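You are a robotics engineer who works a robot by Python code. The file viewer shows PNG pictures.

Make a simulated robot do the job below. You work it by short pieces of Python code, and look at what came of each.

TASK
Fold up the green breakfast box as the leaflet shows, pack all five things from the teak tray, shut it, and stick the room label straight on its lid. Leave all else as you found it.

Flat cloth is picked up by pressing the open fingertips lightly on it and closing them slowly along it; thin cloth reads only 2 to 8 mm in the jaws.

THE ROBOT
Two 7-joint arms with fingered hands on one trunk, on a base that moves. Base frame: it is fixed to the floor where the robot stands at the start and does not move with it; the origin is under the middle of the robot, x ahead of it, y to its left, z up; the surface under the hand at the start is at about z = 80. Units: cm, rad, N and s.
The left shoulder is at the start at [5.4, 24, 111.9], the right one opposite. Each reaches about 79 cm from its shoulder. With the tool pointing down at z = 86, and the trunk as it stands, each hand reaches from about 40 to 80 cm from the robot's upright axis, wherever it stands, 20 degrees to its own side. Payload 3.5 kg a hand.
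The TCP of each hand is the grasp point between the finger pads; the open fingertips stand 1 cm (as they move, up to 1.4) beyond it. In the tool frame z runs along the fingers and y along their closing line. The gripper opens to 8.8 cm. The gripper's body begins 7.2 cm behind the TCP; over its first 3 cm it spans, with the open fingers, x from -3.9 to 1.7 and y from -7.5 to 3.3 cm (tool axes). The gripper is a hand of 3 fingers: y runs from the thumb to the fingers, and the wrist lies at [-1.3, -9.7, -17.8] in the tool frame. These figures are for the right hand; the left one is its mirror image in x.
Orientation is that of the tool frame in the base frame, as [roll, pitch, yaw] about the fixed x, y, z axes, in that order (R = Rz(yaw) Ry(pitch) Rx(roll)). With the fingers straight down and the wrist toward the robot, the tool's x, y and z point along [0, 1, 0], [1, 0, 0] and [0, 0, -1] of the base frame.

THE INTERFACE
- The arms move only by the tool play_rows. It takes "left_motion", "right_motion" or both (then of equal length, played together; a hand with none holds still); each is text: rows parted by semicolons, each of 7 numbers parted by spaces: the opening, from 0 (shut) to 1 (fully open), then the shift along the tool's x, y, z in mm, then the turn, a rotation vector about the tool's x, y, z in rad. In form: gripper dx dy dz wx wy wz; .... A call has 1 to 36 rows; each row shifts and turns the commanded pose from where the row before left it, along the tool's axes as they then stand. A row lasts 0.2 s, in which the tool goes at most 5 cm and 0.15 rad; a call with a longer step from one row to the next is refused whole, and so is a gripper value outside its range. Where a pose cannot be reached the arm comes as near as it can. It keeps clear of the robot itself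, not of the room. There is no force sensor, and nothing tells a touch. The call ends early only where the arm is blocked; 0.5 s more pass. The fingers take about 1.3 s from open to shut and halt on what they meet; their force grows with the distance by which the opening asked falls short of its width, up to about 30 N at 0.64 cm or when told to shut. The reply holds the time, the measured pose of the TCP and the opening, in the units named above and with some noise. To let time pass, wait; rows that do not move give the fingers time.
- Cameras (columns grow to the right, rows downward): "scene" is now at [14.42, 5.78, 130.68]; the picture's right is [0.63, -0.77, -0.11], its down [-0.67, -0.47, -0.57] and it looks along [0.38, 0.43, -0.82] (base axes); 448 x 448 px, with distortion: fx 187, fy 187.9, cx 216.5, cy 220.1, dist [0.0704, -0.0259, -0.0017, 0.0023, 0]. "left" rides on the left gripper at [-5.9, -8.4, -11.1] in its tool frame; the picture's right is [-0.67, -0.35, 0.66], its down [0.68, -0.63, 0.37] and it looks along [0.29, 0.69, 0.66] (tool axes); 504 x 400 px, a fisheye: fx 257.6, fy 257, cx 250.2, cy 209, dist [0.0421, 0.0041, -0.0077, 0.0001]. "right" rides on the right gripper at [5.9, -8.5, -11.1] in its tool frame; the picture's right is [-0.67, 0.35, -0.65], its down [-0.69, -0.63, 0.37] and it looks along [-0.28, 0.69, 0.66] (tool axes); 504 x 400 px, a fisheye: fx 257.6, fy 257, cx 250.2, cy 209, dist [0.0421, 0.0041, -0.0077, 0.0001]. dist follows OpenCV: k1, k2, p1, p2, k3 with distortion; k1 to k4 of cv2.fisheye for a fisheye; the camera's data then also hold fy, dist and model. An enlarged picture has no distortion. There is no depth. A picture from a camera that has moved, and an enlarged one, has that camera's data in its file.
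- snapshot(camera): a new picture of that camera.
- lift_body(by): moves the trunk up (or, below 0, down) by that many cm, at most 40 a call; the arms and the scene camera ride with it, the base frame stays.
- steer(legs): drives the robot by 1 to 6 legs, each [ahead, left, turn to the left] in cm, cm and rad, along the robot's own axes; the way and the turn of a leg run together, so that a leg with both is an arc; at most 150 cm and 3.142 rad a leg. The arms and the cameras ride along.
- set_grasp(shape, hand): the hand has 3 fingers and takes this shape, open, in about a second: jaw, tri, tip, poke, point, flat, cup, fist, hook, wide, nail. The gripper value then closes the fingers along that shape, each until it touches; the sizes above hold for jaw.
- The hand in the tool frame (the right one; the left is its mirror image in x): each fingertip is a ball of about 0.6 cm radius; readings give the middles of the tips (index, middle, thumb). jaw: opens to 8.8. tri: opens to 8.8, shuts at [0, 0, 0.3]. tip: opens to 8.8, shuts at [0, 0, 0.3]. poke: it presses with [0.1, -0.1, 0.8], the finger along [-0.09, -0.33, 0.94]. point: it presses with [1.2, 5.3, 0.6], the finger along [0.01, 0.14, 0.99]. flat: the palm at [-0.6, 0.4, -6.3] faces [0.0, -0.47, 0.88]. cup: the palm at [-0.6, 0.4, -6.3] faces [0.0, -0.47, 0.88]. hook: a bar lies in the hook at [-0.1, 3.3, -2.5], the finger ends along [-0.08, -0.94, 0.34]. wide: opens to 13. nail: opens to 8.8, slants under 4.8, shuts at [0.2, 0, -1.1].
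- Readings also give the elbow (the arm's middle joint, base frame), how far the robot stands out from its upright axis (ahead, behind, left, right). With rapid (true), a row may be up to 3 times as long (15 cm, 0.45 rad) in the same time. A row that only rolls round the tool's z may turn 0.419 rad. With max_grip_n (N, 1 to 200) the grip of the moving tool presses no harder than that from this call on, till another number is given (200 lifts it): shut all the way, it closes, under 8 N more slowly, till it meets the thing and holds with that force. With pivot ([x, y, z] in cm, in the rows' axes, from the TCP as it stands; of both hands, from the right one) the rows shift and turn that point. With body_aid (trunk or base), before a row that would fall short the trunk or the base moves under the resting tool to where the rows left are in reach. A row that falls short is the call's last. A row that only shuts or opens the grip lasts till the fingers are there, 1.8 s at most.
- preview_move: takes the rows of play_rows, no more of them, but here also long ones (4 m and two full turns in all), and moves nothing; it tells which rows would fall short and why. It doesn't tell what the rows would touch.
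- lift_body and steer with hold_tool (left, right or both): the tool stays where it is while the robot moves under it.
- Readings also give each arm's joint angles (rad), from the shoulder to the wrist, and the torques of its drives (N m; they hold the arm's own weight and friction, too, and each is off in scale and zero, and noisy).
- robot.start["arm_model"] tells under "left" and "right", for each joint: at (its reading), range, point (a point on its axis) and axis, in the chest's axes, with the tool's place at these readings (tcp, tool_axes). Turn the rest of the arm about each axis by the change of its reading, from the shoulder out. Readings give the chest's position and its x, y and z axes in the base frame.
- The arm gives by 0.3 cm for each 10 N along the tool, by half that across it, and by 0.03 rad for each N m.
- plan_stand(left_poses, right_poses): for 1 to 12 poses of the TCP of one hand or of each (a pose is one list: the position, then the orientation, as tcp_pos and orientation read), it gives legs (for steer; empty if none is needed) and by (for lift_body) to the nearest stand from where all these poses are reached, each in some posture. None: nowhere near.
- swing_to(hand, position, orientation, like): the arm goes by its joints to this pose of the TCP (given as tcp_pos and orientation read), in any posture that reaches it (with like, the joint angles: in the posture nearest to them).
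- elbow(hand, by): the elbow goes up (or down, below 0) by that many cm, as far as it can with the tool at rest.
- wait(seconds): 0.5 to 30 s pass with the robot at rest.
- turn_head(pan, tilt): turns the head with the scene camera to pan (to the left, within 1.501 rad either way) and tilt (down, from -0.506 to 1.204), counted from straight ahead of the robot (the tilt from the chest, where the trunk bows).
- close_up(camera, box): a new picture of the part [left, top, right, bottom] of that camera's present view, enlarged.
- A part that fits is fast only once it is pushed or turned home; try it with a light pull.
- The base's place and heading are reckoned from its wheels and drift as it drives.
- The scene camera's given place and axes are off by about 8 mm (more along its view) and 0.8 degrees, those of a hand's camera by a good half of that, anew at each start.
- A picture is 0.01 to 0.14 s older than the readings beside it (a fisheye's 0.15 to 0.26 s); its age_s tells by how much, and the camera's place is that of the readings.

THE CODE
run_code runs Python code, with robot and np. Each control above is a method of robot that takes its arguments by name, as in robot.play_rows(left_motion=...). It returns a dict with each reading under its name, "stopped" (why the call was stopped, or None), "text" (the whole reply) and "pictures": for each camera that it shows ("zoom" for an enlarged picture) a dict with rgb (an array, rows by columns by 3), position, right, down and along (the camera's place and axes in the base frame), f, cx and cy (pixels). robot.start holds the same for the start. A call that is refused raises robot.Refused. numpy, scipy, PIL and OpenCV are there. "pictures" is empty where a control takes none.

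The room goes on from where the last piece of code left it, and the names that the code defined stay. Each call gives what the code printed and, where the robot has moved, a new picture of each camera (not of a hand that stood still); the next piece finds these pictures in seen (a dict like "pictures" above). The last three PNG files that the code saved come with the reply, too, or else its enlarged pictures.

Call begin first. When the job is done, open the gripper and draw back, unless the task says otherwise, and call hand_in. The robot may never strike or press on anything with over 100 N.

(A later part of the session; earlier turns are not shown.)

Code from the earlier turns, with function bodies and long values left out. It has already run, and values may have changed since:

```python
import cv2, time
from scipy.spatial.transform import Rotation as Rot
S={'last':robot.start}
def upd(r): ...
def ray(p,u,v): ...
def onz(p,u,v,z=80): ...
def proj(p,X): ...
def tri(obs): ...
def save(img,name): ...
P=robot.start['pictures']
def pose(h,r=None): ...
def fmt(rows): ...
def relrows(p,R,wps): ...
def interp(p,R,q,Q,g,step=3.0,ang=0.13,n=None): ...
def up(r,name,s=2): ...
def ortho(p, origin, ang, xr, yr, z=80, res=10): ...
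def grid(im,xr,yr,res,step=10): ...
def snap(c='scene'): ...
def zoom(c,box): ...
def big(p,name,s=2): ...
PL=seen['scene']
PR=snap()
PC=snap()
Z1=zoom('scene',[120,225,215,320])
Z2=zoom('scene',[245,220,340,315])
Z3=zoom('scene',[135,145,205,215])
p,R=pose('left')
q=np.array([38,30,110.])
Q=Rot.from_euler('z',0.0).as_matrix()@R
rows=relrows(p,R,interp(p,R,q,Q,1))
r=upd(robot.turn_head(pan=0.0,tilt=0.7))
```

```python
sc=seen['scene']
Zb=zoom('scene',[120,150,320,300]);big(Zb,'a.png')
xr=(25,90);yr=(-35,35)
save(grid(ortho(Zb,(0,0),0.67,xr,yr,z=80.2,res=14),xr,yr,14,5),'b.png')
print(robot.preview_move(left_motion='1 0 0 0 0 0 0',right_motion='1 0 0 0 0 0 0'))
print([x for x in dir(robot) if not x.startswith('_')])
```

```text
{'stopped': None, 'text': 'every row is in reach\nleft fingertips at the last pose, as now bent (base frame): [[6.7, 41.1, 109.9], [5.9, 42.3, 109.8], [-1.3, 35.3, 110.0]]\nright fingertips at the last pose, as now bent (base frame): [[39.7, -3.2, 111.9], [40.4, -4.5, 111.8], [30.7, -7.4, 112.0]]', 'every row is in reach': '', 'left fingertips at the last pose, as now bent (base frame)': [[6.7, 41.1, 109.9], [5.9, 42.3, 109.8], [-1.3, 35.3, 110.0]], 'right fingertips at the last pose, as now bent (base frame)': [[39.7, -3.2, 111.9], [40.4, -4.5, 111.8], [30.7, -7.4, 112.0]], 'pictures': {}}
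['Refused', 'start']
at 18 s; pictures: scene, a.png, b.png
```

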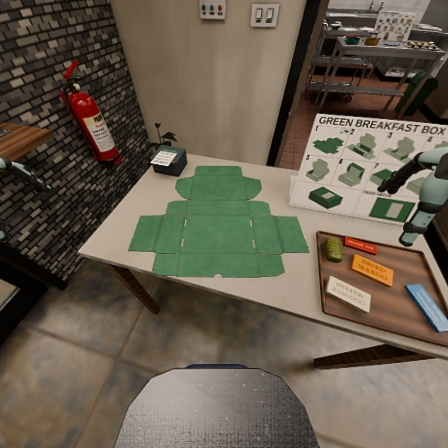

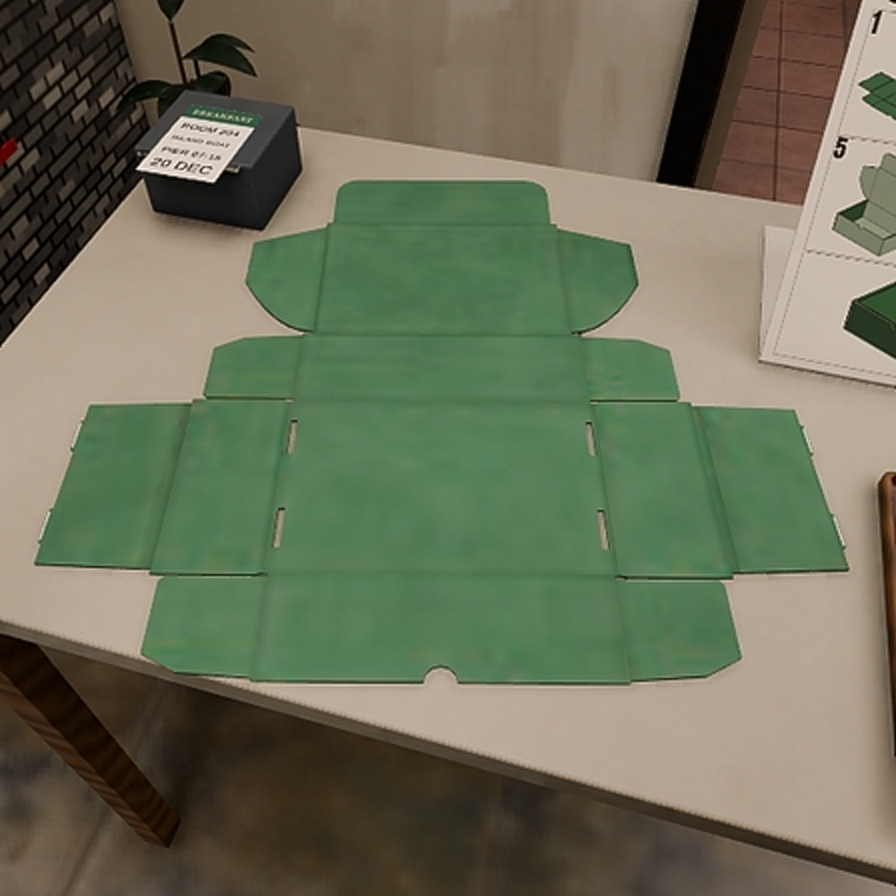

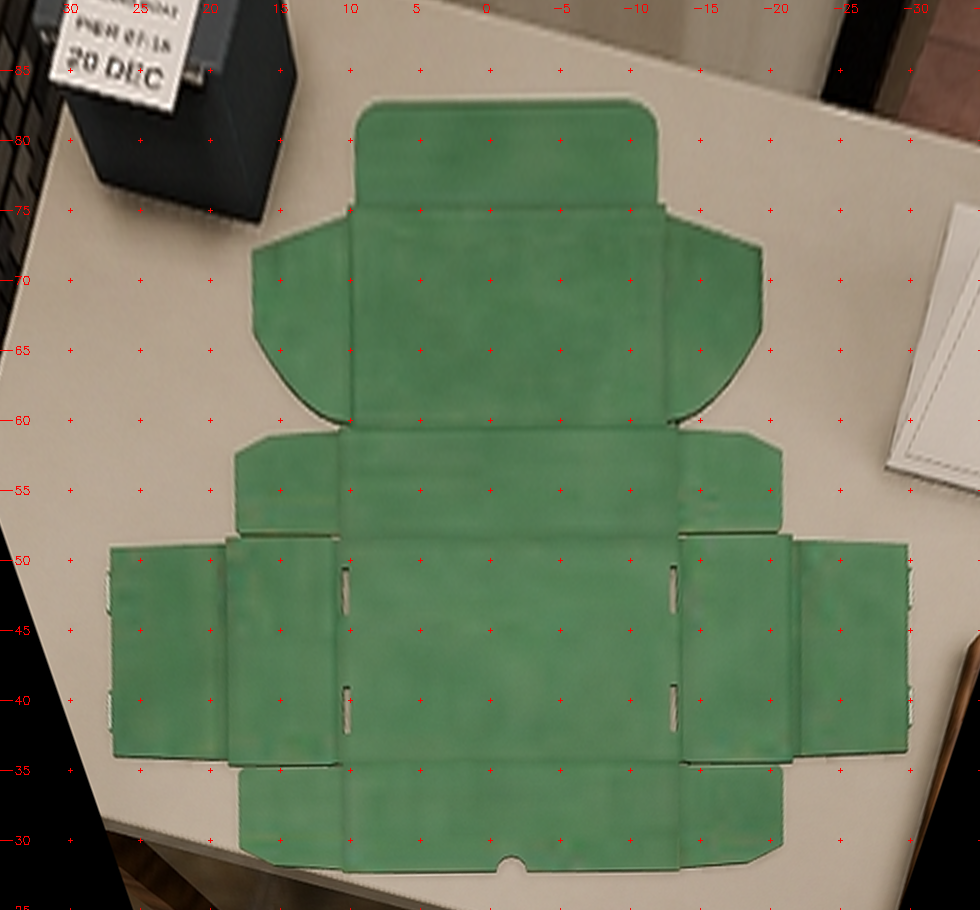

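```python
lib=r'''
TH=0.672
RW=Rot.from_euler('z',TH).as_matrix()
OW=Rot.from_euler('z',0.67).as_matrix()@np.array([43.6,-1.5,80.])
def toW(p): return (np.array(p,float)-OW)@RW
def toB(p): return np.array(p,float)@RW.T+OW
def A(*x): return np.array(x,float)
def unit(v): v=np.array(v,float); return v/np.linalg.norm(v)
def rot(axis,deg):
    if isinstance(axis,str): axis={'x':(1,0,0),'y':(0,1,0),'z':(0,0,1)}[axis]
    return Rot.from_rotvec(unit(axis)*np.radians(deg)).as_matrix()
def ZY(z,y):
    z=unit(z);y=np.array(y,float);y=unit(y-z*(y@z));return np.stack([np.cross(y,z),y,z],1)
DOWN=ZY((0,0,-1),(1,0,0))
def ori(yaw=0,pitch=0,roll=0):
    # pitch>0: fingers lean forward (along heading); roll about heading axis; yaw about vertical
    return rot('z',yaw)@rot('y',-pitch)@rot('x',roll)@DOWN
def meas(h,r=None):
    p,R=pose(h,r); return toW(p),RW.T@R
C={}
G={'left':1.0,'right':1.0}
def sync(*hs):
    for h in hs or ('left','right'): C[h]=meas(h)
def err(h):
    p,R=meas(h);q,Q=C[h]
    return p-q,np.degrees(Rot.from_matrix(R@Q.T).as_rotvec())
def stat(*hs):
    r=S['last']
    for h in hs or ('left','right'):
        p,R=meas(h);e,w=err(h)
        print(h,'p',p,'z',R[:,2],'y',R[:,1],'err',e,w,'w',r[h+'_gripper_width'],'\n    q',np.array(r[h+'_joint angles']),'elb',toW(r[h+'_elbow']))
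def tips(h):
    p,R=meas(h); return p+np.array(S['last'][h+'_fingertips'])@R.T
def path(h,tg,step=3.0,ang=0.13):
    p,R=C[h];g=G[h];out=[]
    for t in tg:
        q=p if t[0] is None else np.array(t[0],float);Q=R if len(t)<2 or t[1] is None else t[1]
        if len(t)>2 and t[2] is not None: g=t[2]
        out+=interp(p,R,q,Q,g,step,ang,t[3] if len(t)>3 else None);p,R=q,Q
    return out
def resample(h,w,n):
    # stretch a waypoint list to n rows
    if len(w)==n: return w
    w=[(C[h][0],C[h][1],G[h])]+w;out=[]
    for k in range(1,n+1):
        s=k*(len(w)-1)/n;i=min(int(s-1e-9),len(w)-2);f=s-i
        a,b=w[i],w[i+1]
        out.append((a[0]+(b[0]-a[0])*f,a[1]@Rot.from_rotvec(Rot.from_matrix(a[1].T@b[1]).as_rotvec()*f).as_matrix(),b[2]))
    return out
class Stop(Exception): pass
def pv(L=None,R=None):
    kw={}
    W={h:w for h,w in (('left',L),('right',R)) if w}
    n=max(len(w) for w in W.values())
    for h,w in W.items():
        w=resample(h,w,n)
        if n>36: w=[w[int(round(i))] for i in np.linspace(0,n-1,36)]
        kw[h+'_motion']=fmt(relrows(*C[h],w))
    t=robot.preview_move(**kw)['text']
    return t
def play(L=None,R=None,check=True,**opt):
    W={h:w for h,w in (('left',L),('right',R)) if w}
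    n=max(len(w) for w in W.values())
    W={h:resample(h,w,n) for h,w in W.items()}
    if check:
        t=pv(W.get('left'),W.get('right'))
        if not t.startswith('every row'):
            print(t); raise Stop('preview')
    for i in range(0,n,36):
        kw={h+'_motion':fmt(relrows(*C[h],w[i:i+36])) for h,w in W.items()}
        r=upd(robot.play_rows(**kw,**opt))
        for h,w in W.items():
            e=w[i:i+36][-1];C[h]=(e[0],e[1]);G[h]=e[2]
        extra=[l for l in r['text'].split('\n') if not l.startswith(('clock','left_','right_','trunk travel','robot x','stands out','chest','head pan','left joints allow','right joints allow'))]
        if extra: print('NOTE',extra)
        if r['stopped']:
            print('STOPPED',r['stopped']);sync(*W);raise Stop(r['stopped'])
    return r
def go(h,p=None,R=None,g=None,step=3.0,ang=0.13,n=None,**opt):
    w=path(h,[(p,R,g,n)],step,ang)
    return play(**{'L' if h=='left' else 'R':w},**opt)
def rel(h,d,**k): return go(h,C[h][0]+np.array(d,float),**k)
def shape(h,s):
    r=upd(robot.set_grasp(shape=s,hand=h));G[h]=1.0;return r
def swing(h,p,R,like=None):
    kw=dict(hand=h,position=[float(x) for x in toB(p)],orientation=[float(x) for x in Rot.from_matrix(RW@R).as_euler('xyz')])
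    if like is not None: kw['like']=[float(x) for x in like]
    r=upd(robot.swing_to(**kw));C[h]=(np.array(p,float),R)
    if r['stopped']: print('STOPPED',r['stopped']);sync(h);raise Stop(r['stopped'])
    return r
def head(pan,tilt): return upd(robot.turn_head(pan=pan,tilt=tilt))
def wait(s=0.5): return upd(robot.wait(seconds=s))
'''
exec(lib)
sync()
stat()
play(L=path('left',[(A(-14,20,22),ori(-20,10))]),R=path('right',[(A(-14,-20,22),ori(20,10))]))
stat()
```

```text
left p [-17.5   30.    29.98] z [-0. -0. -1.] y [ 1.    0.01 -0.  ] err [0. 0. 0.] [0. 0. 0.] w 8.76 
    q [-0.32  1.88  1.01  2.33  2.09 -1.58  1.43] elb [-46.41  52.12  42.58]
right p [-19.34 -24.7   32.1 ] z [-0. -0. -1.] y [ 0.96 -0.28 -0.  ] err [0. 0. 0.] [0. 0. 0.] w 8.76 
    q [ 1.38  1.49 -0.35  2.48 -2.56  2.56 -2.62] elb [-33.13 -49.79  39.63]
right hand would fall short: row 2, 3, 4, 5 (row 2: joint 4, 5 at its end (1 is at the shoulder); short by 1.1 cm and 0.052 rad; another posture of the arm reaches the last pose; with body_aid the robot looks for a place from which the rows are in reach)
left fingertips at the last pose, as now bent (base frame): [[16.3, 33.9, 102.8], [16.0, 35.3, 102.7], [6.9, 31.3, 101.1]]
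right fingertips at the last pose, as now bent (base frame): [[38.8, 5.9, 102.7], [40.0, 5.3, 102.6], [34.1, -2.7, 101.1]]
Traceback (most recent call last):
  File "code11", line 98, in <module>
    play(L=path('left',[(A(-14,20,22),ori(-20,10))]),R=path('right',[(A(-14,-20,22),ori(20,10))]))
    ~~~~^^^^^^^^^^^^^^^^^^^^^^^^^^^^^^^^^^^^^^^^^^^^^^^^^^^^^^^^^^^^^^^^^^^^^^^^^^^^^^^^^^^^^^^^^^
Stop: preview
at 18 s; pictures: scene
```

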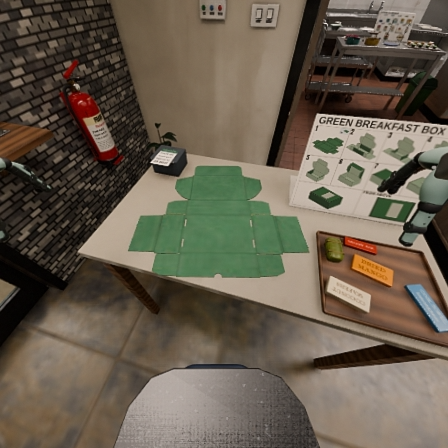

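```python
lib2=r'''
from scipy.optimize import least_squares
AM={h:{k:np.array(v,float) for k,v in robot.start['arm_model'][h].items()} for h in ('left','right')}
for h in AM:
    AM[h]['axis']/=np.linalg.norm(AM[h]['axis'],axis=1)[:,None]
    U,_,Vt=np.linalg.svd(AM[h]['tool_axes'].T);AM[h]['R0']=U@Vt
def chest(r=None):
    r=r or S['last'];U,_,Vt=np.linalg.svd(np.array(r['chest axes']).T)
    return toW(r['chest position']),RW.T@(U@Vt)
def rod(a,t):
    K=np.array([[0,-a[2],a[1]],[a[2],0,-a[0]],[-a[1],a[0],0]]);return np.eye(3)+np.sin(t)*K+(1-np.cos(t))*K@K
def fk(h,q,ch=None):
    m=AM[h];t,R=ch or chest();pts=[];ax=[]
    for i in range(7):
        pts.append(R@m['point'][i]+t);ax.append(R@m['axis'][i])
        Ri=rod(m['axis'][i],q[i]-m['at'][i]);t=t+R@(m['point'][i]-Ri@m['point'][i]);R=R@Ri
    return R@m['tcp']+t,R@m['R0'],np.array(pts),np.array(ax)
def jac(h,q,ch=None):
    p,R,pts,ax=fk(h,q,ch);return p,R,np.vstack([np.cross(ax,p-pts).T,ax.T]),pts
def ik(h,p,R,q0,ch=None,it=60,center=0.1):
    ch=ch or chest();lo,hi=AM[h]['range'].T;q=np.array(q0,float);mid=(lo+hi)/2;hw=(hi-lo)/2
    for k in range(it):
        pp,RR,J,_=jac(h,q,ch);e=np.r_[(p-pp)/25,Rot.from_matrix(R@RR.T).as_rotvec()];J=J.copy();J[:3]/=25
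        Jp=J.T@np.linalg.inv(J@J.T+1e-3*np.eye(6));dq=Jp@e
        if k<it-8: dq+=(np.eye(7)-Jp@J)@(-center*((q-mid)/hw)**5*3)
        dq*=min(1,0.4/(np.abs(dq).max()+1e-9));q=np.clip(q+dq,lo,hi)
    pp,RR,pts,_=fk(h,q,ch)
    return q,np.linalg.norm(pp-p)+25*np.linalg.norm(Rot.from_matrix(R@RR.T).as_rotvec()),min((q-lo).min(),(hi-q).min()),pts
def iks(h,p,R,n=24,ch=None,show=True):
    rng=np.random.default_rng(0);lo,hi=AM[h]['range'].T;out=[]
    for k in range(n):
        q,e,m,pts=ik(h,np.array(p,float),R,lo+(hi-lo)*rng.uniform(.1,.9,7),ch)
        if e<0.3 and not any(np.abs(q-o[0]).max()<0.5 for o in out): out.append((q,m,pts))
    out.sort(key=lambda o:-o[1])
    if show:
        for q,m,pts in out: print(h,q,'margin %.2f'%m,'elb',pts[3],'wr',pts[5])
    return out
def qnow(h): return np.array(S['last'][h+'_joint angles'])
'''
exec(lib2)
for h in ('left','right'):
    p,R,pts,ax=fk(h,qnow(h));print(p,meas(h)[0]);print((pts-p)@R);print(ax@R)
print(chest())
iks('left',A(-14,20,22),ori(-20,10));iks('right',A(-14,-20,22),ori(20,10))
print()
iks('left',A(0,8,1),ori(-45,0));iks('left',A(0,8,1),ori(-90,0));iks('left',A(0,20,3),ori(-90,45));iks('left',A(-15,5,3),ori(0,45));
```

```text
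[-17.94  29.78  30.26] [-17.5   30.    29.98]
[[-12.46 -31.79  -1.74]
 [ -5.75 -32.39  -1.93]
 [  2.87 -31.93  -4.63]
 [ 22.39 -28.36 -12.27]
 [ 16.73 -21.15 -15.09]
 [  1.27  -9.68 -17.78]
 [  1.27  -6.37 -13.39]]
[[-0.96 -0.05  0.29]
 [ 0.09  0.89  0.45]
 [-0.95 -0.05  0.3 ]
 [ 0.23  0.51  0.83]
 [ 0.8  -0.59  0.14]
 [-0.12 -0.99  0.12]
 [-0.   -0.6  -0.8 ]]
[-19.69 -25.07  32.18] [-19.34 -24.7   32.1 ]
[[ -1.23 -30.47   0.31]
 [ -6.57 -26.55  -0.86]
 [-13.36 -20.73  -2.13]
 [-27.64  -5.75  -7.09]
 [-19.27  -5.5  -11.75]
 [ -1.28  -9.69 -17.79]
 [ -1.27  -6.38 -13.39]]
[[-0.9   0.33 -0.29]
 [-0.38 -0.25  0.89]
 [-0.75  0.64 -0.14]
 [-0.38 -0.59 -0.71]
 [ 0.93 -0.22 -0.31]
 [ 0.75 -0.04  0.66]
 [-0.    0.6   0.8 ]]
(array([-53.13,  -0.1 ,  32.5 ]), array([[ 0.99, -0.01,  0.17],
       [ 0.01,  1.  ,  0.  ],
       [-0.17, -0.  ,  0.99]]))
left [-0.44  2.22  0.72  2.44  1.29 -0.77  1.49] margin 0.08 elb [-40.79  47.28  48.59] wr [-25.43  25.51  37.83]
left [-0.35  2.25  0.62  2.44 -2.25  0.73 -2.01] margin 0.07 elb [-40.94  46.63  49.59] wr [-25.42  25.5   37.84]
right [-0.43  2.2   0.72  2.46  1.29 -0.81  1.52] margin 0.06 elb [-40.07 -47.9   48.3 ] wr [-25.44 -25.51  37.83]
right [-0.34  2.24  0.61  2.46 -2.27  0.76 -2.  ] margin 0.05 elb [-40.27 -47.26  49.33] wr [-25.43 -25.52  37.84]

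left [ 0.83  0.49 -0.54  1.6   1.21 -1.45  0.39] margin 0.90 elb [-27.66  33.43  12.37] wr [-5.95 15.74 18.78]
left [ 1.49  0.86 -1.62  1.62  1.32 -0.63  0.7 ] margin 0.89 elb [-20.73  37.24  30.81] wr [-5.95 15.74 18.78]
left [ 1.79  0.79 -2.06  1.62 -2.1   0.31 -2.37] margin 0.51 elb [-19.1   33.28  37.34] wr [-5.94 15.74 18.79]
left [ 0.87  0.56 -0.63  1.6  -2.68  1.38  2.78] margin 0.18 elb [-26.95  34.69  13.81] wr [-5.94 15.74 18.79]
left [ 0.75 -0.3   0.33  1.6   2.58  1.95  1.71] margin 0.10 elb [-32.67  13.16   8.56] wr [-5.95 15.75 18.78]
left [ 2.07  0.54 -2.54  1.6   2.23  0.17  0.02] margin 0.03 elb [-18.5   24.97  42.92] wr [-5.95 15.74 18.78]
left [ 1.3   0.72 -1.23  1.24 -1.53  1.13  1.8 ] margin 1.12 elb [-20.8   34.97  25.02] wr [ 1.28 17.68 18.78]
left [ 1.54  0.75 -1.67  1.24 -1.02  0.89  1.71] margin 0.90 elb [-19.21  33.85  30.79] wr [ 1.27 17.68 18.78]
left [ 1.02  0.49 -0.6   1.22  1.86 -1.61 -0.52] margin 0.90 elb [-23.62  31.86  16.54] wr [ 1.26 17.68 18.78]
left [ 1.94  0.53 -2.48  1.23 -2.52 -0.77 -1.73] margin 0.08 elb [-17.64  25.56  38.93] wr [ 1.26 17.67 18.79]
left [ 1.17 -0.37  0.96  1.23  2.03  2.45  0.45] margin 0.03 elb [-26.31  10.1   16.08] wr [ 1.27 17.68 18.78]
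left [ 1.15  0.83 -1.4   0.73 -0.51  1.7   0.56] margin 0.70 elb [-24.02  39.1   22.36] wr [ 1.27 39.42  8.72]
left [ 0.9   0.65 -0.46  0.72 -1.44  1.87  0.77] margin 0.69 elb [-26.35  37.15  16.3 ] wr [ 1.27 39.42  8.72]
left [ 1.32  0.82 -1.88  0.73 -2.18 -1.74 -1.69] margin 0.68 elb [-22.27  37.96  25.15] wr [ 1.26 39.42  8.74]
left [ 0.89  0.38  0.31  0.72  2.38 -2.28 -0.84] margin 0.48 elb [-26.07  31.87  13.37] wr [ 1.26 39.42  8.73]
left [ 1.49  0.27  2.51  0.73  0.32 -2.78 -1.15] margin 0.05 elb [-18.7   25.79  24.26] wr [ 1.26 39.42  8.74]
left [ 0.15  0.31 -0.96  2.16 -0.71 -1.36  1.54] margin 0.35 elb [-48.28  30.66   2.53] wr [-34.42   6.27   8.73]
left [ 0.31  0.41 -1.09  2.17  1.63  1.59 -2.36] margin 0.34 elb [-43.42  33.09   3.77] wr [-34.42   6.27   8.74]
left [-0.25 -0.09 -0.68  2.14 -0.98 -0.69  1.  ] margin 0.31 elb [-59.63  19.13   3.78] wr [-34.42   6.27   8.72]
left [-0.48 -0.38 -0.57  2.13 -0.86 -0.31  0.46] margin 0.03 elb [-62.79  10.69   7.94] wr [-34.42   6.27   8.72]
at 18 s; pictures: none, as the robot has not moved
```

```python
o=iks('left',A(-3,18,22),ori(-60,15))
qn,e,m,pts=ik('left',A(-3,18,22),ori(-60,15),[1.3,0.72,-1.23,1.24,-1.53,1.13,1.8]);print(qn,e,m,pts[3])
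swing('left',A(-3,18,22),ori(-60,15),qn)
swing('right',A(-3,-18,22),ori(60,15),qn)
stat()
```

```text
left [ 0.92  1.05 -0.33  1.85  2.   -1.39  0.11] margin 0.66 elb [-29.63  46.08  24.07] wr [-8.88 30.72 36.67]
left [ 1.92  1.45 -1.8   1.88 -0.85  0.56  2.27] margin 0.64 elb [-31.52  46.9   43.76] wr [-8.87 30.72 36.67]
left [ 0.92  1.05 -0.33  1.85 -1.93  1.39  2.46] margin 0.54 elb [-29.64  46.12  24.16] wr [-8.87 30.72 36.67]
left [ 1.4   1.42 -1.12  1.87 -1.32  0.8   2.49] margin 0.51 elb [-31.34  48.61  36.94] wr [-8.87 30.72 36.67]
left [ 2.3  -0.16  2.32  1.86 -0.25 -2.3  -1.34] margin 0.24 elb [-23.5    7.09  44.01] wr [-8.88 30.71 36.68]
left [-0.79  2.53  0.77  1.71 -0.05  0.55  1.66] margin 0.04 elb [-32.61  41.68  48.58] wr [-8.87 30.72 36.67]
[ 1.56  1.44 -1.33  1.88 -1.19  0.72  2.45] 5.1980735963405415e-14 0.5538402178768225 [-31.46  48.28  39.19]
left p [-3.06 18.05 21.99] z [ 0.13 -0.22 -0.97] y [ 0.48 -0.84  0.25] err [-0.06  0.05 -0.01] [0.24 0.07 0.02] w 8.77 
    q [ 1.46  1.42 -1.25  1.88 -1.26  0.73  2.48] elb [-31.74  48.68  39.26]
right p [ -3.01 -18.02  22.  ] z [ 0.13  0.22 -0.97] y [0.48 0.84 0.26] err [-0.01 -0.02  0.  ] [-0.19  0.04 -0.1 ] w 8.76 
    q [ 1.43  1.45 -1.22  1.9  -1.28  0.73  2.5 ] elb [-31.28 -48.88  39.01]
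at 27 s; pictures: scene, right, left
```

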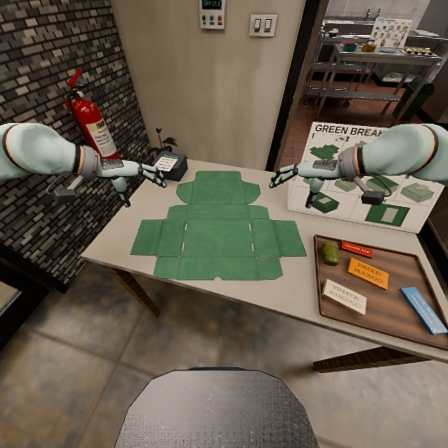

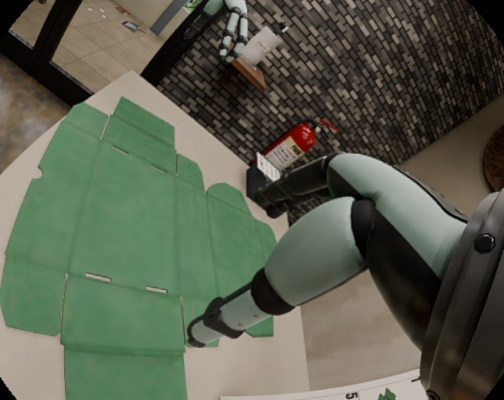

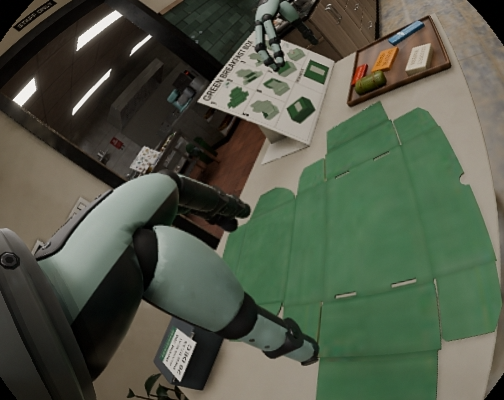

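```python
CAL=[]
MIR=np.diag([1,-1,1.])
def mirR(R): return MIR@R@np.diag([-1,1,1.])
def mirp(p): return MIR@np.array(p,float)
def both(p,R,g=None,**k):
    return play(L=path('left',[(p,R,g)]),R=path('right',[(mirp(p),mirR(R),g)]),**k)
def grab(cams=('left','right','scene')):
    wait(0.6)
    for c in cams:
        p=snap(c);CAL.append((c,p))
grab()
for p,R in [(A(-3,18,14),ori(-85,0)),(A(-3,16,14),ori(-85,-20,15)),(A(0,14,14),ori(-45,-10,-15)),(A(-4,14,16),ori(-25,10,10)),(A(-4,16,16),ori(-10,25,-15)),(A(-8,16,12),ori(-40,35,0)),(A(2,20,22),ori(-60,0,20)),(A(-3,18,22),ori(-60,15))]:
    try:
        both(p,R);grab(('left','right'))
        print(qnow('left'),err('left'),err('right'))
    except Stop as e: print('skip')
for pan,tilt in [(0.35,0.8),(-0.4,0.8),(0,0.5),(0,0.95),(0,0.75)]:
    head(pan,tilt);grab(('scene',))
print(len(CAL))
```

```text
[ 1.48  1.18 -1.33  1.6  -1.31  1.17  1.88] (array([ 0.14, -0.07,  0.11]), array([ 0.09,  0.06, -0.13])) (array([0.05, 0.08, 0.15]), array([0.05, 0.23, 0.11]))
[ 1.74  1.12 -1.51  1.83 -1.8   1.18  2.28] (array([ 0.05, -0.02, -0.03]), array([0.07, 0.1 , 0.08])) (array([0.08, 0.02, 0.09]), array([0.43, 0.04, 0.19]))
[ 1.58  1.06 -1.36  1.54 -1.55  1.15  2.86] (array([ 0.07, -0.02,  0.04]), array([-0.13, -0.03, -0.08])) (array([-0.15,  0.02, -0.01]), array([-0.22,  0.18,  0.03]))
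left hand would fall short: row 5, 6 (row 5: joint 5, 7 at its end (1 is at the shoulder); short by 0.6 cm and 0.087 rad; another posture of the arm reaches the last pose; with body_aid the robot looks for a place from which the rows are in reach)
right hand would fall short: row 5, 6 (row 5: joint 5, 7 at its end (1 is at the shoulder); short by 0.6 cm and 0.087 rad; another posture of the arm reaches the last pose; with body_aid the robot looks for a place from which the rows are in reach)
left fingertips at the last pose, as now bent (base frame): [[28.1, 35.1, 96.6], [27.9, 36.4, 96.7], [18.5, 33.2, 95.1]]
right fingertips at the last pose, as now bent (base frame): [[42.5, 17.0, 96.6], [43.8, 16.5, 96.7], [38.5, 8.1, 95.1]]
skip
[ 2.05  1.34 -2.19  2.31  0.2  -0.84  2.52] (array([-0.18,  0.03, -0.05]), array([0.12, 0.26, 0.19])) (array([ 0.02, -0.03, -0.04]), array([ 0.23,  0.08, -0.12]))
[ 1.72  1.46 -2.07  2.32 -0.58 -0.66  2.47] (array([-0.05, -0.14,  0.  ]), array([-0.04,  0.13, -0.04])) (array([-0.04, -0.01, -0.04]), array([-0.23,  0.28,  0.06]))
[ 1.6   1.31 -1.22  1.84  1.81 -1.04  0.08] (array([ 0.01, -0.08, -0.18]), array([-0.01,  0.2 ,  0.11])) (array([0.05, 0.03, 0.06]), array([ 0.21,  0.08, -0.11]))
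[ 1.39  1.43 -1.07  1.9   2.23 -0.83 -0.18] (array([0.09, 0.08, 0.1 ]), array([-0.22,  0.07,  0.08])) (array([ 0.08, -0.2 , -0.02]), array([-0.09, -0.01, -0.28]))
22
at 58 s; pictures: scene
```

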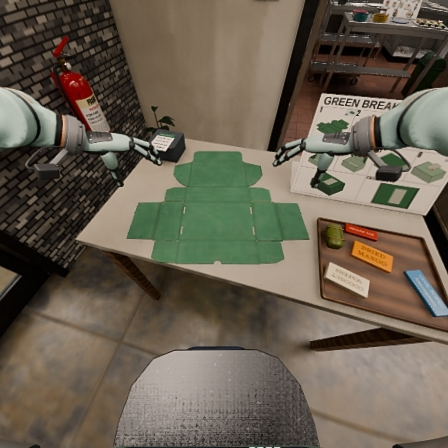

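```python
def rays_cam(p,uv):
    K=np.array([[p['f'],0,p['cx']],[0,p.get('fy',p['f']),p['cy']],[0,0,1.]])
    pt=np.array(uv,float).reshape(-1,1,2);m=p.get('model')
    if m=='fisheye': xy=cv2.fisheye.undistortPoints(pt,K,np.array(p['dist'],float))[:,0]
    elif m=='radial': xy=cv2.undistortPointsIter(pt,K,np.array(p['dist'],float),None,None,(3,50,1e-9))[:,0]
    else: xy=(pt[:,0]-[p['cx'],p['cy']])/[p['f'],p.get('fy',p['f'])]
    d=np.c_[xy,np.ones(len(xy))];return d/np.linalg.norm(d,axis=1)[:,None]
def campose(p):
    R=np.stack([p['right'],p['down'],p['along']],1);U,_,Vt=np.linalg.svd(R);return toW(p['position']),RW.T@U@Vt
sift=cv2.SIFT_create(contrastThreshold=0.015)
F=[]
for c,p in CAL:
    g=cv2.cvtColor(p['rgb'],cv2.COLOR_RGB2GRAY);g=cv2.resize(g,None,fx=2,fy=2,interpolation=cv2.INTER_CUBIC)
    k,d=sift.detectAndCompute(g,None)
    uv=(np.array([x.pt for x in k])-0.25+0.5)/2-0.5
    d=np.sqrt(d/(d.sum(1,keepdims=True)+1e-6)).astype(np.float32)
    F.append((uv,rays_cam(p,uv),d))
CP=[campose(p) for c,p in CAL]
bf=cv2.BFMatcher()
M=[]
for i in range(len(CAL)):
    for j in range(i):
        b=CP[j][0]-CP[i][0]
        if np.linalg.norm(b)<4: continue
        ms=[m for m,n in bf.knnMatch(F[i][2],F[j][2],k=2) if m.distance<0.72*n.distance]
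        if not ms: continue
        a=np.array([m.queryIdx for m in ms]);c_=np.array([m.trainIdx for m in ms])
        d1=F[i][1][a]@CP[i][1].T;d2=F[j][1][c_]@CP[j][1].T
        bn=b/np.linalg.norm(b)
        e=np.einsum('ij,ij->i',np.cross(bn,d1),d2)/np.sqrt((np.cross(bn,d1)**2).sum(1)+(np.cross(bn,d2)**2).sum(1))
        cc=(d1*d2).sum(1);s1=((d1@b)-cc*(d2@b))/(1-cc**2+1e-12);s2=(cc*(d1@b)-(d2@b))/(1-cc**2+1e-12)
        ok=(np.abs(e)<0.03)&(((s1>22)&(s2>22))|(cc>0.999))
        if CAL[i][0]==CAL[j][0]: ok&=np.linalg.norm(F[i][0][a]-F[j][0][c_],axis=1)>3
        if ok.sum()>=6: M.append((i,j,a[ok],c_[ok],s1[ok]))
import collections
cnt=collections.Counter();near=collections.Counter()
for i,j,a,c_,s in M: cnt[CAL[i][0],CAL[j][0]]+=len(a);near[CAL[i][0],CAL[j][0]]+=int(((s<80)&(s>0)).sum())
print(cnt,near)
ci={'left':0,'right':1,'scene':2}
def adj(i,x):
    o,R=CP[i];m=x[6*ci[CAL[i][0]]:][:6];n=x[18+6*i:][:6]
    return o+R@(m[:3]+n[:3]),R@Rot.from_rotvec(m[3:]+n[3:]).as_matrix()
def res(x):
    Q=[adj(i,x) for i in range(len(CAL))];out=[]
    for i,j,a,c_,s in M:
        a=a[:60];c_=c_[:60]
        b=Q[j][0]-Q[i][0];bn=b/np.linalg.norm(b);d1=F[i][1][a]@Q[i][1].T;d2=F[j][1][c_]@Q[j][1].T
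        n1=np.cross(bn,d1);n2=np.cross(bn,d2)
        e=(n1*d2).sum(1)/np.sqrt((n1**2).sum(1)+(n2**2).sum(1))/0.002
        out.append(np.sign(e)*np.sqrt(np.log1p(e**2)))
    pr=np.r_[np.tile([.4,.4,.4,.008,.008,.008],2),[.7,.7,.9,.014,.014,.014],np.tile([.06,.06,.06,.002,.002,.002],len(CAL))]
    return np.r_[np.concatenate(out),x/pr]
x0=np.zeros(18+6*len(CAL))
t=time.time()
sol=least_squares(res,x0,x_scale=np.tile([.1,.1,.1,.002,.002,.002],3+len(CAL)),max_nfev=25)
print(time.time()-t,sol.cost,np.median(np.abs(res(x0))),np.median(np.abs(sol.fun)))
cov=np.linalg.inv(sol.jac.T@sol.jac);sd=np.sqrt(np.diag(cov))
for c,k in ci.items(): print(c,sol.x[6*k:6*k+3],np.degrees(sol.x[6*k+3:6*k+6]),'+-',sd[6*k:6*k+3],np.degrees(sd[6*k+3:6*k+6]))
```

```text
Counter({('right', 'right'): 11165, ('left', 'left'): 3261, ('scene', 'scene'): 2203, ('scene', 'right'): 1693, ('scene', 'left'): 1338, ('right', 'left'): 1145, ('left', 'right'): 494, ('right', 'scene'): 337, ('left', 'scene'): 243}) Counter({('left', 'left'): 2194, ('scene', 'scene'): 803, ('right', 'right'): 729, ('scene', 'left'): 283, ('scene', 'right'): 215, ('right', 'left'): 153, ('left', 'scene'): 64, ('left', 'right'): 63, ('right', 'scene'): 30})
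52.912763595581055 1256.530896814159 0.8975413955640336 0.22034747124546944
left [-0.29 -0.65  0.44] [ 0.1   0.21 -0.04] +- [0.05 0.06 0.07] [0.07 0.07 0.08]
right [0.12 0.3  0.44] [-0.27 -0.22 -0.07] +- [0.05 0.06 0.07] [0.07 0.07 0.08]
scene [ 0.15 -0.6  -0.12] [-0.86  0.23  0.08] +- [0.07 0.07 0.1 ] [0.08 0.07 0.09]
at 58 s; pictures: none, as the robot has not moved
```

```python
MOUNT={c:sol.x[6*k:6*k+6].copy() for c,k in ci.items()}
lib3=r'''
def fix(p,c,parent=None):
    o,R=campose(p);op,Rp=campose(parent if parent is not None else p);m=MOUNT[c]
    dR=Rp@Rot.from_rotvec(m[3:]).as_matrix()@Rp.T;R=dR@R
    q=dict(p);q.update(position=o+Rp@m[:3],right=R[:,0],down=R[:,1],along=R[:,2],cam=c,raw=p);return q
def snap(c='scene'): return fix(robot.snapshot(camera=c)['pictures'][c],c)
def zoom(c,box,parent=None):
    par=parent or snap(c)
    return fix(robot.close_up(camera=c,box=[int(round(x)) for x in box])['pictures']['zoom'],c,par['raw'])
def look(c,X,half=10,name=None,s=2):
    par=snap(c);u,v=proj(par,X)[0];d=np.linalg.norm(np.array(X)-par['position']);H,Wd=par['rgb'].shape[:2]
    hp=max(par['f']*half/d,H/13);ar=Wd/H
    hp=min(hp,H/2-1)
    u=np.clip(u,hp*ar,Wd-hp*ar);v=np.clip(v,hp,H-hp)
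    z=zoom(c,[u-hp*ar,v-hp,u+hp*ar,v+hp],par)
    if name: big(z,name,s)
    return z
def draw(p,segs=(),pts=(),s=2,col=(255,0,0)):
    im=cv2.resize(p['rgb'],None,fx=s,fy=s,interpolation=cv2.INTER_CUBIC) if 'rgb' in p else None
    return draw2(im,p,segs,pts,s,col)
def draw2(im,p,segs=(),pts=(),s=2,col=(255,0,0)):
    im=np.ascontiguousarray(im)
    for poly in segs:
        poly=np.array(poly,float);X=np.concatenate([np.linspace(a,b,8) for a,b in zip(poly[:-1],poly[1:])])
        if ((X-p['position'])@p['along']).min()<0.5: continue
        uv=((proj(p,X)+.5)*s-.5).clip(-5000,5000)
        cv2.polylines(im,[np.round(uv*16).astype(np.int32)],False,col,1,cv2.LINE_AA,4)
    for X in pts:
        uv=((proj(p,X)[0]+.5)*s-.5).clip(-5000,5000);r=0.6*p['f']*s/np.linalg.norm(X-p['position'])
        cv2.circle(im,(int(round(uv[0]*16)),int(round(uv[1]*16))),int(r*16),(255,255,0),1,cv2.LINE_AA,4)
    return im
def px(p,u,v,s=2): return (p,(u+.5)/s-.5,(v+.5)/s-.5)
def onp(p,u,v,axis,val,s=2):
    o,d=ray(*px(p,u,v,s));k='xyz'.index(axis);return o+d*(val-o[k])/d[k]
def top(p,xr,yr,z=0.2,res=14,step=5): return grid(ortho(p,(0,0),0,xr,yr,z,res),xr,yr,res,step)
'''
exec(lib3)
wait(0.5)
pl,pr,ps=snap('left'),snap('right'),snap('scene')
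save(np.hstack([draw(pl,pts=tips('left'))[200:,200:800],draw(pr,pts=tips('right'))[200:,200:800]]),'a.png')
zs=look('scene',A(8,0,0),32)
xr=(-20,43);yr=(-33,33)
save(top(zs,xr,yr),'b.png')
i1=ortho(pl,(0,0),0,xr,yr,0.2,14);i2=ortho(pr,(0,0),0,xr,yr,0.2,14);i3=ortho(zs,(0,0),0,xr,yr,0.2,14)
def gr(i): i=i.astype(float);return np.clip(128+400*(i[...,0]-i[...,1])/(i[...,0]+i[...,1]+10),0,255)
save(np.dstack([gr(i1),gr(i2),gr(i3)]),'c.png')
```

```text
at 59 s; pictures: scene, a.png, b.png, c.png
```

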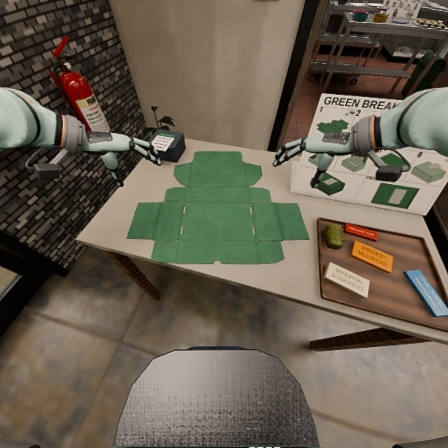

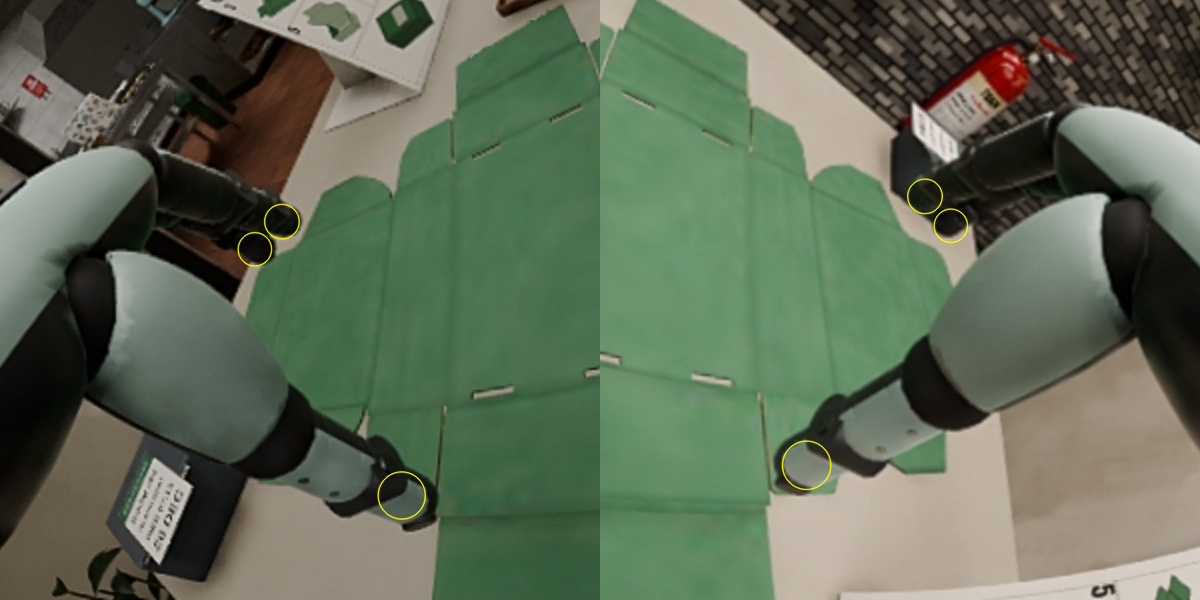

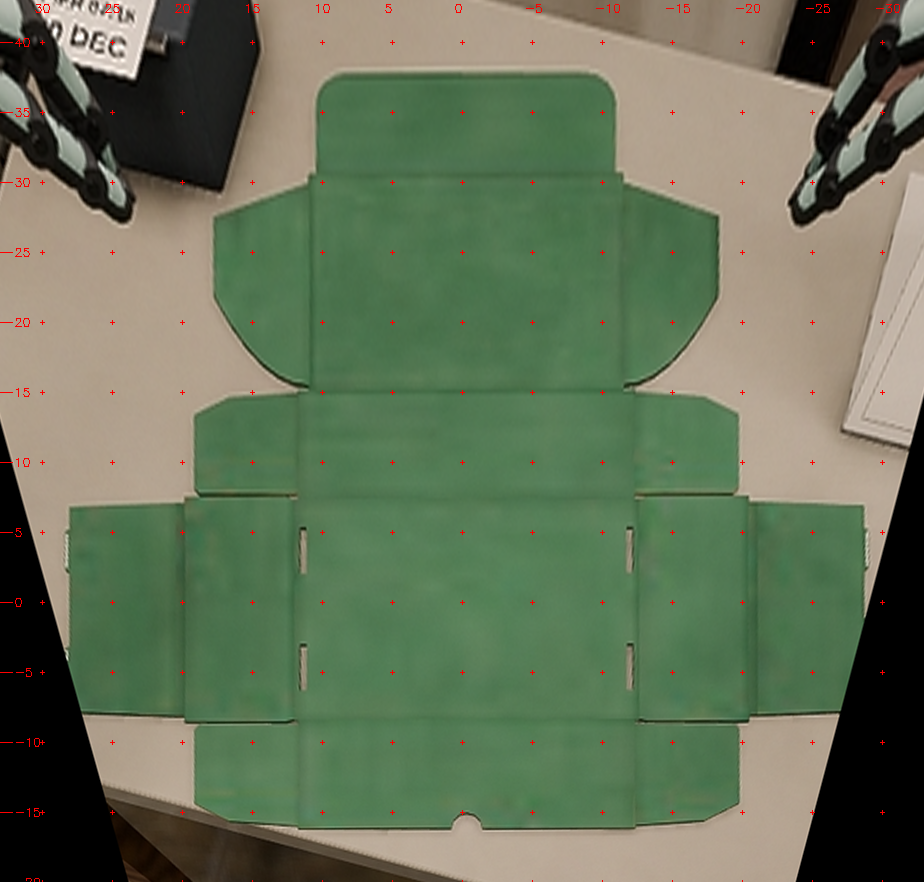

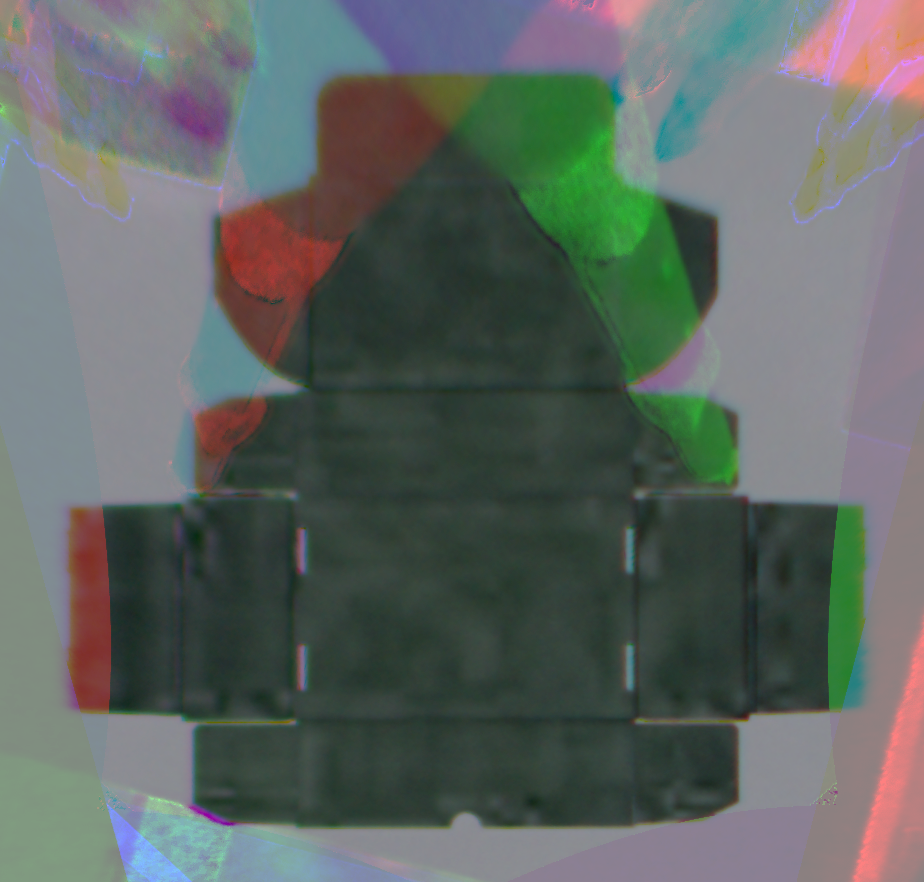

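```python
o=iks('right',A(-12,-3,30),ori(80,20,-25),n=30)
qn,e,m,pts=ik('right',A(-12,-3,30),ori(80,20,-25),qnow('right'));print(qn,e,m)
play(L=path('left',[(A(-3,26,24),ori(-60,15))]))
swing('right',A(-12,-3,30),ori(80,20,-25),qn)
head(0,0.45)
ims=[];TIPS={}
def handview(label):
    p,R=meas('right');z=look('scene',p+R@A(0,0,-4),11)
    ax=[[p,p+R[:,1]*3],[p,p+R[:,2]*2]]
    im=draw(z,ax,tips('right'),s=1);cv2.putText(im,label,(5,20),0,0.7,(255,255,255),2);ims.append(im)
    TIPS[label]=S['last']['right_fingertips'];print(label,S['last']['right_fingertips'],S['last']['right_gripper_width'])
handview('jaw')
go('right',g=0);wait(0.6);handview('jaw shut')
shape('right','nail');handview('nail')
go('right',g=0.4);wait(0.6);handview('nail .4')
go('right',g=0);wait(0.6);handview('nail shut')
shape('right','poke');handview('poke')
shape('right','point');handview('point')
shape('right','flat');handview('flat')
shape('right','hook');handview('hook')
go('right',g=0.5);wait(0.6);handview('hook .5')
shape('right','wide');handview('wide')
shape('right','tip');go('right',g=0.1);wait(0.6);handview('tip .1')
save(np.vstack([np.hstack(ims[0:3]),np.hstack(ims[3:6])]),'a.png')
save(np.vstack([np.hstack(ims[6:9]),np.hstack(ims[9:12])]),'b.png')
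```

```text
right [ 1.15  0.71 -0.34  2.31 -2.51  1.68  2.65] margin 0.20 elb [-21.43 -37.1   22.34] wr [-20.84 -16.48  42.33]
right [ 1.29  0.98 -0.56  2.32  1.58 -1.32  0.51] margin 0.19 elb [-22.65 -41.9   29.12] wr [-20.85 -16.47  42.34]
right [ 2.32  1.31 -1.83  2.34 -2.19  0.41 -2.6 ] margin 0.17 elb [-29.82 -42.66  50.01] wr [-20.83 -16.47  42.34]
right [ 1.91  1.32 -1.34  2.34  1.38 -0.67  0.58] margin 0.17 elb [-27.29 -44.42  43.79] wr [-20.85 -16.47  42.34]
right [ 2.86  1.05 -2.49  2.32  2.39  0.24 -0.64] margin 0.07 elb [-34.5  -35.22  59.29] wr [-20.84 -16.47  42.34]
right [-0.47  2.57  0.96  2.2   1.19 -0.13  0.71] margin 0.00 elb [-34.55 -39.5   52.94] wr [-20.84 -16.58  42.38]
[ 1.62  1.24 -0.99  2.34  1.47 -0.89  0.53] 2.965036950968507e-14 0.17731262073407228
jaw [[0.56, 4.89, 0.2], [-0.95, 4.97, 0.33], [0.02, -4.97, 0.09]] 8.76
jaw shut [[0.56, -0.11, 0.24], [-1.15, -0.03, 0.16], [-0.15, 0.22, 0.04]] 0.0
nail [[0.06, 4.73, 0.25], [-0.68, -0.36, -3.89], [-0.08, -4.37, 0.25]] 7.76
nail .4 [[0.04, 2.35, -1.13], [-0.71, -0.41, -3.91], [0.07, -2.45, -1.25]] 3.55
nail shut [[0.41, 0.21, -1.15], [-0.7, -0.3, -4.62], [0.18, -0.47, -1.2]] 0.02
poke [[0.24, 0.3, 0.34], [-0.84, -0.26, -3.4], [0.87, 0.13, -3.17]] 0.02
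point [[1.05, 5.32, -0.03], [-0.77, -0.69, -4.43], [1.66, 2.66, -2.25]] 8.06
flat [[1.0, 7.9, -1.8], [-0.85, 8.22, -0.92], [3.62, 4.68, -4.04]] 8.06
hook [[0.65, 2.88, -1.37], [-0.83, 3.4, -0.71], [4.0, 4.29, -3.6]] 4.02
hook .5 [[0.66, 0.92, -2.76], [-0.95, 1.13, -2.4], [4.11, 4.06, -3.52]] 2.0
wide [[0.51, 6.89, -1.07], [-0.9, 6.85, -1.05], [0.62, -6.47, -0.82]] 10.81
tip .1 [[0.11, 0.93, 0.51], [-0.71, -0.26, -3.95], [0.04, -1.18, 0.16]] 0.86
at 85 s; pictures: scene, right, left, a.png, b.png
```

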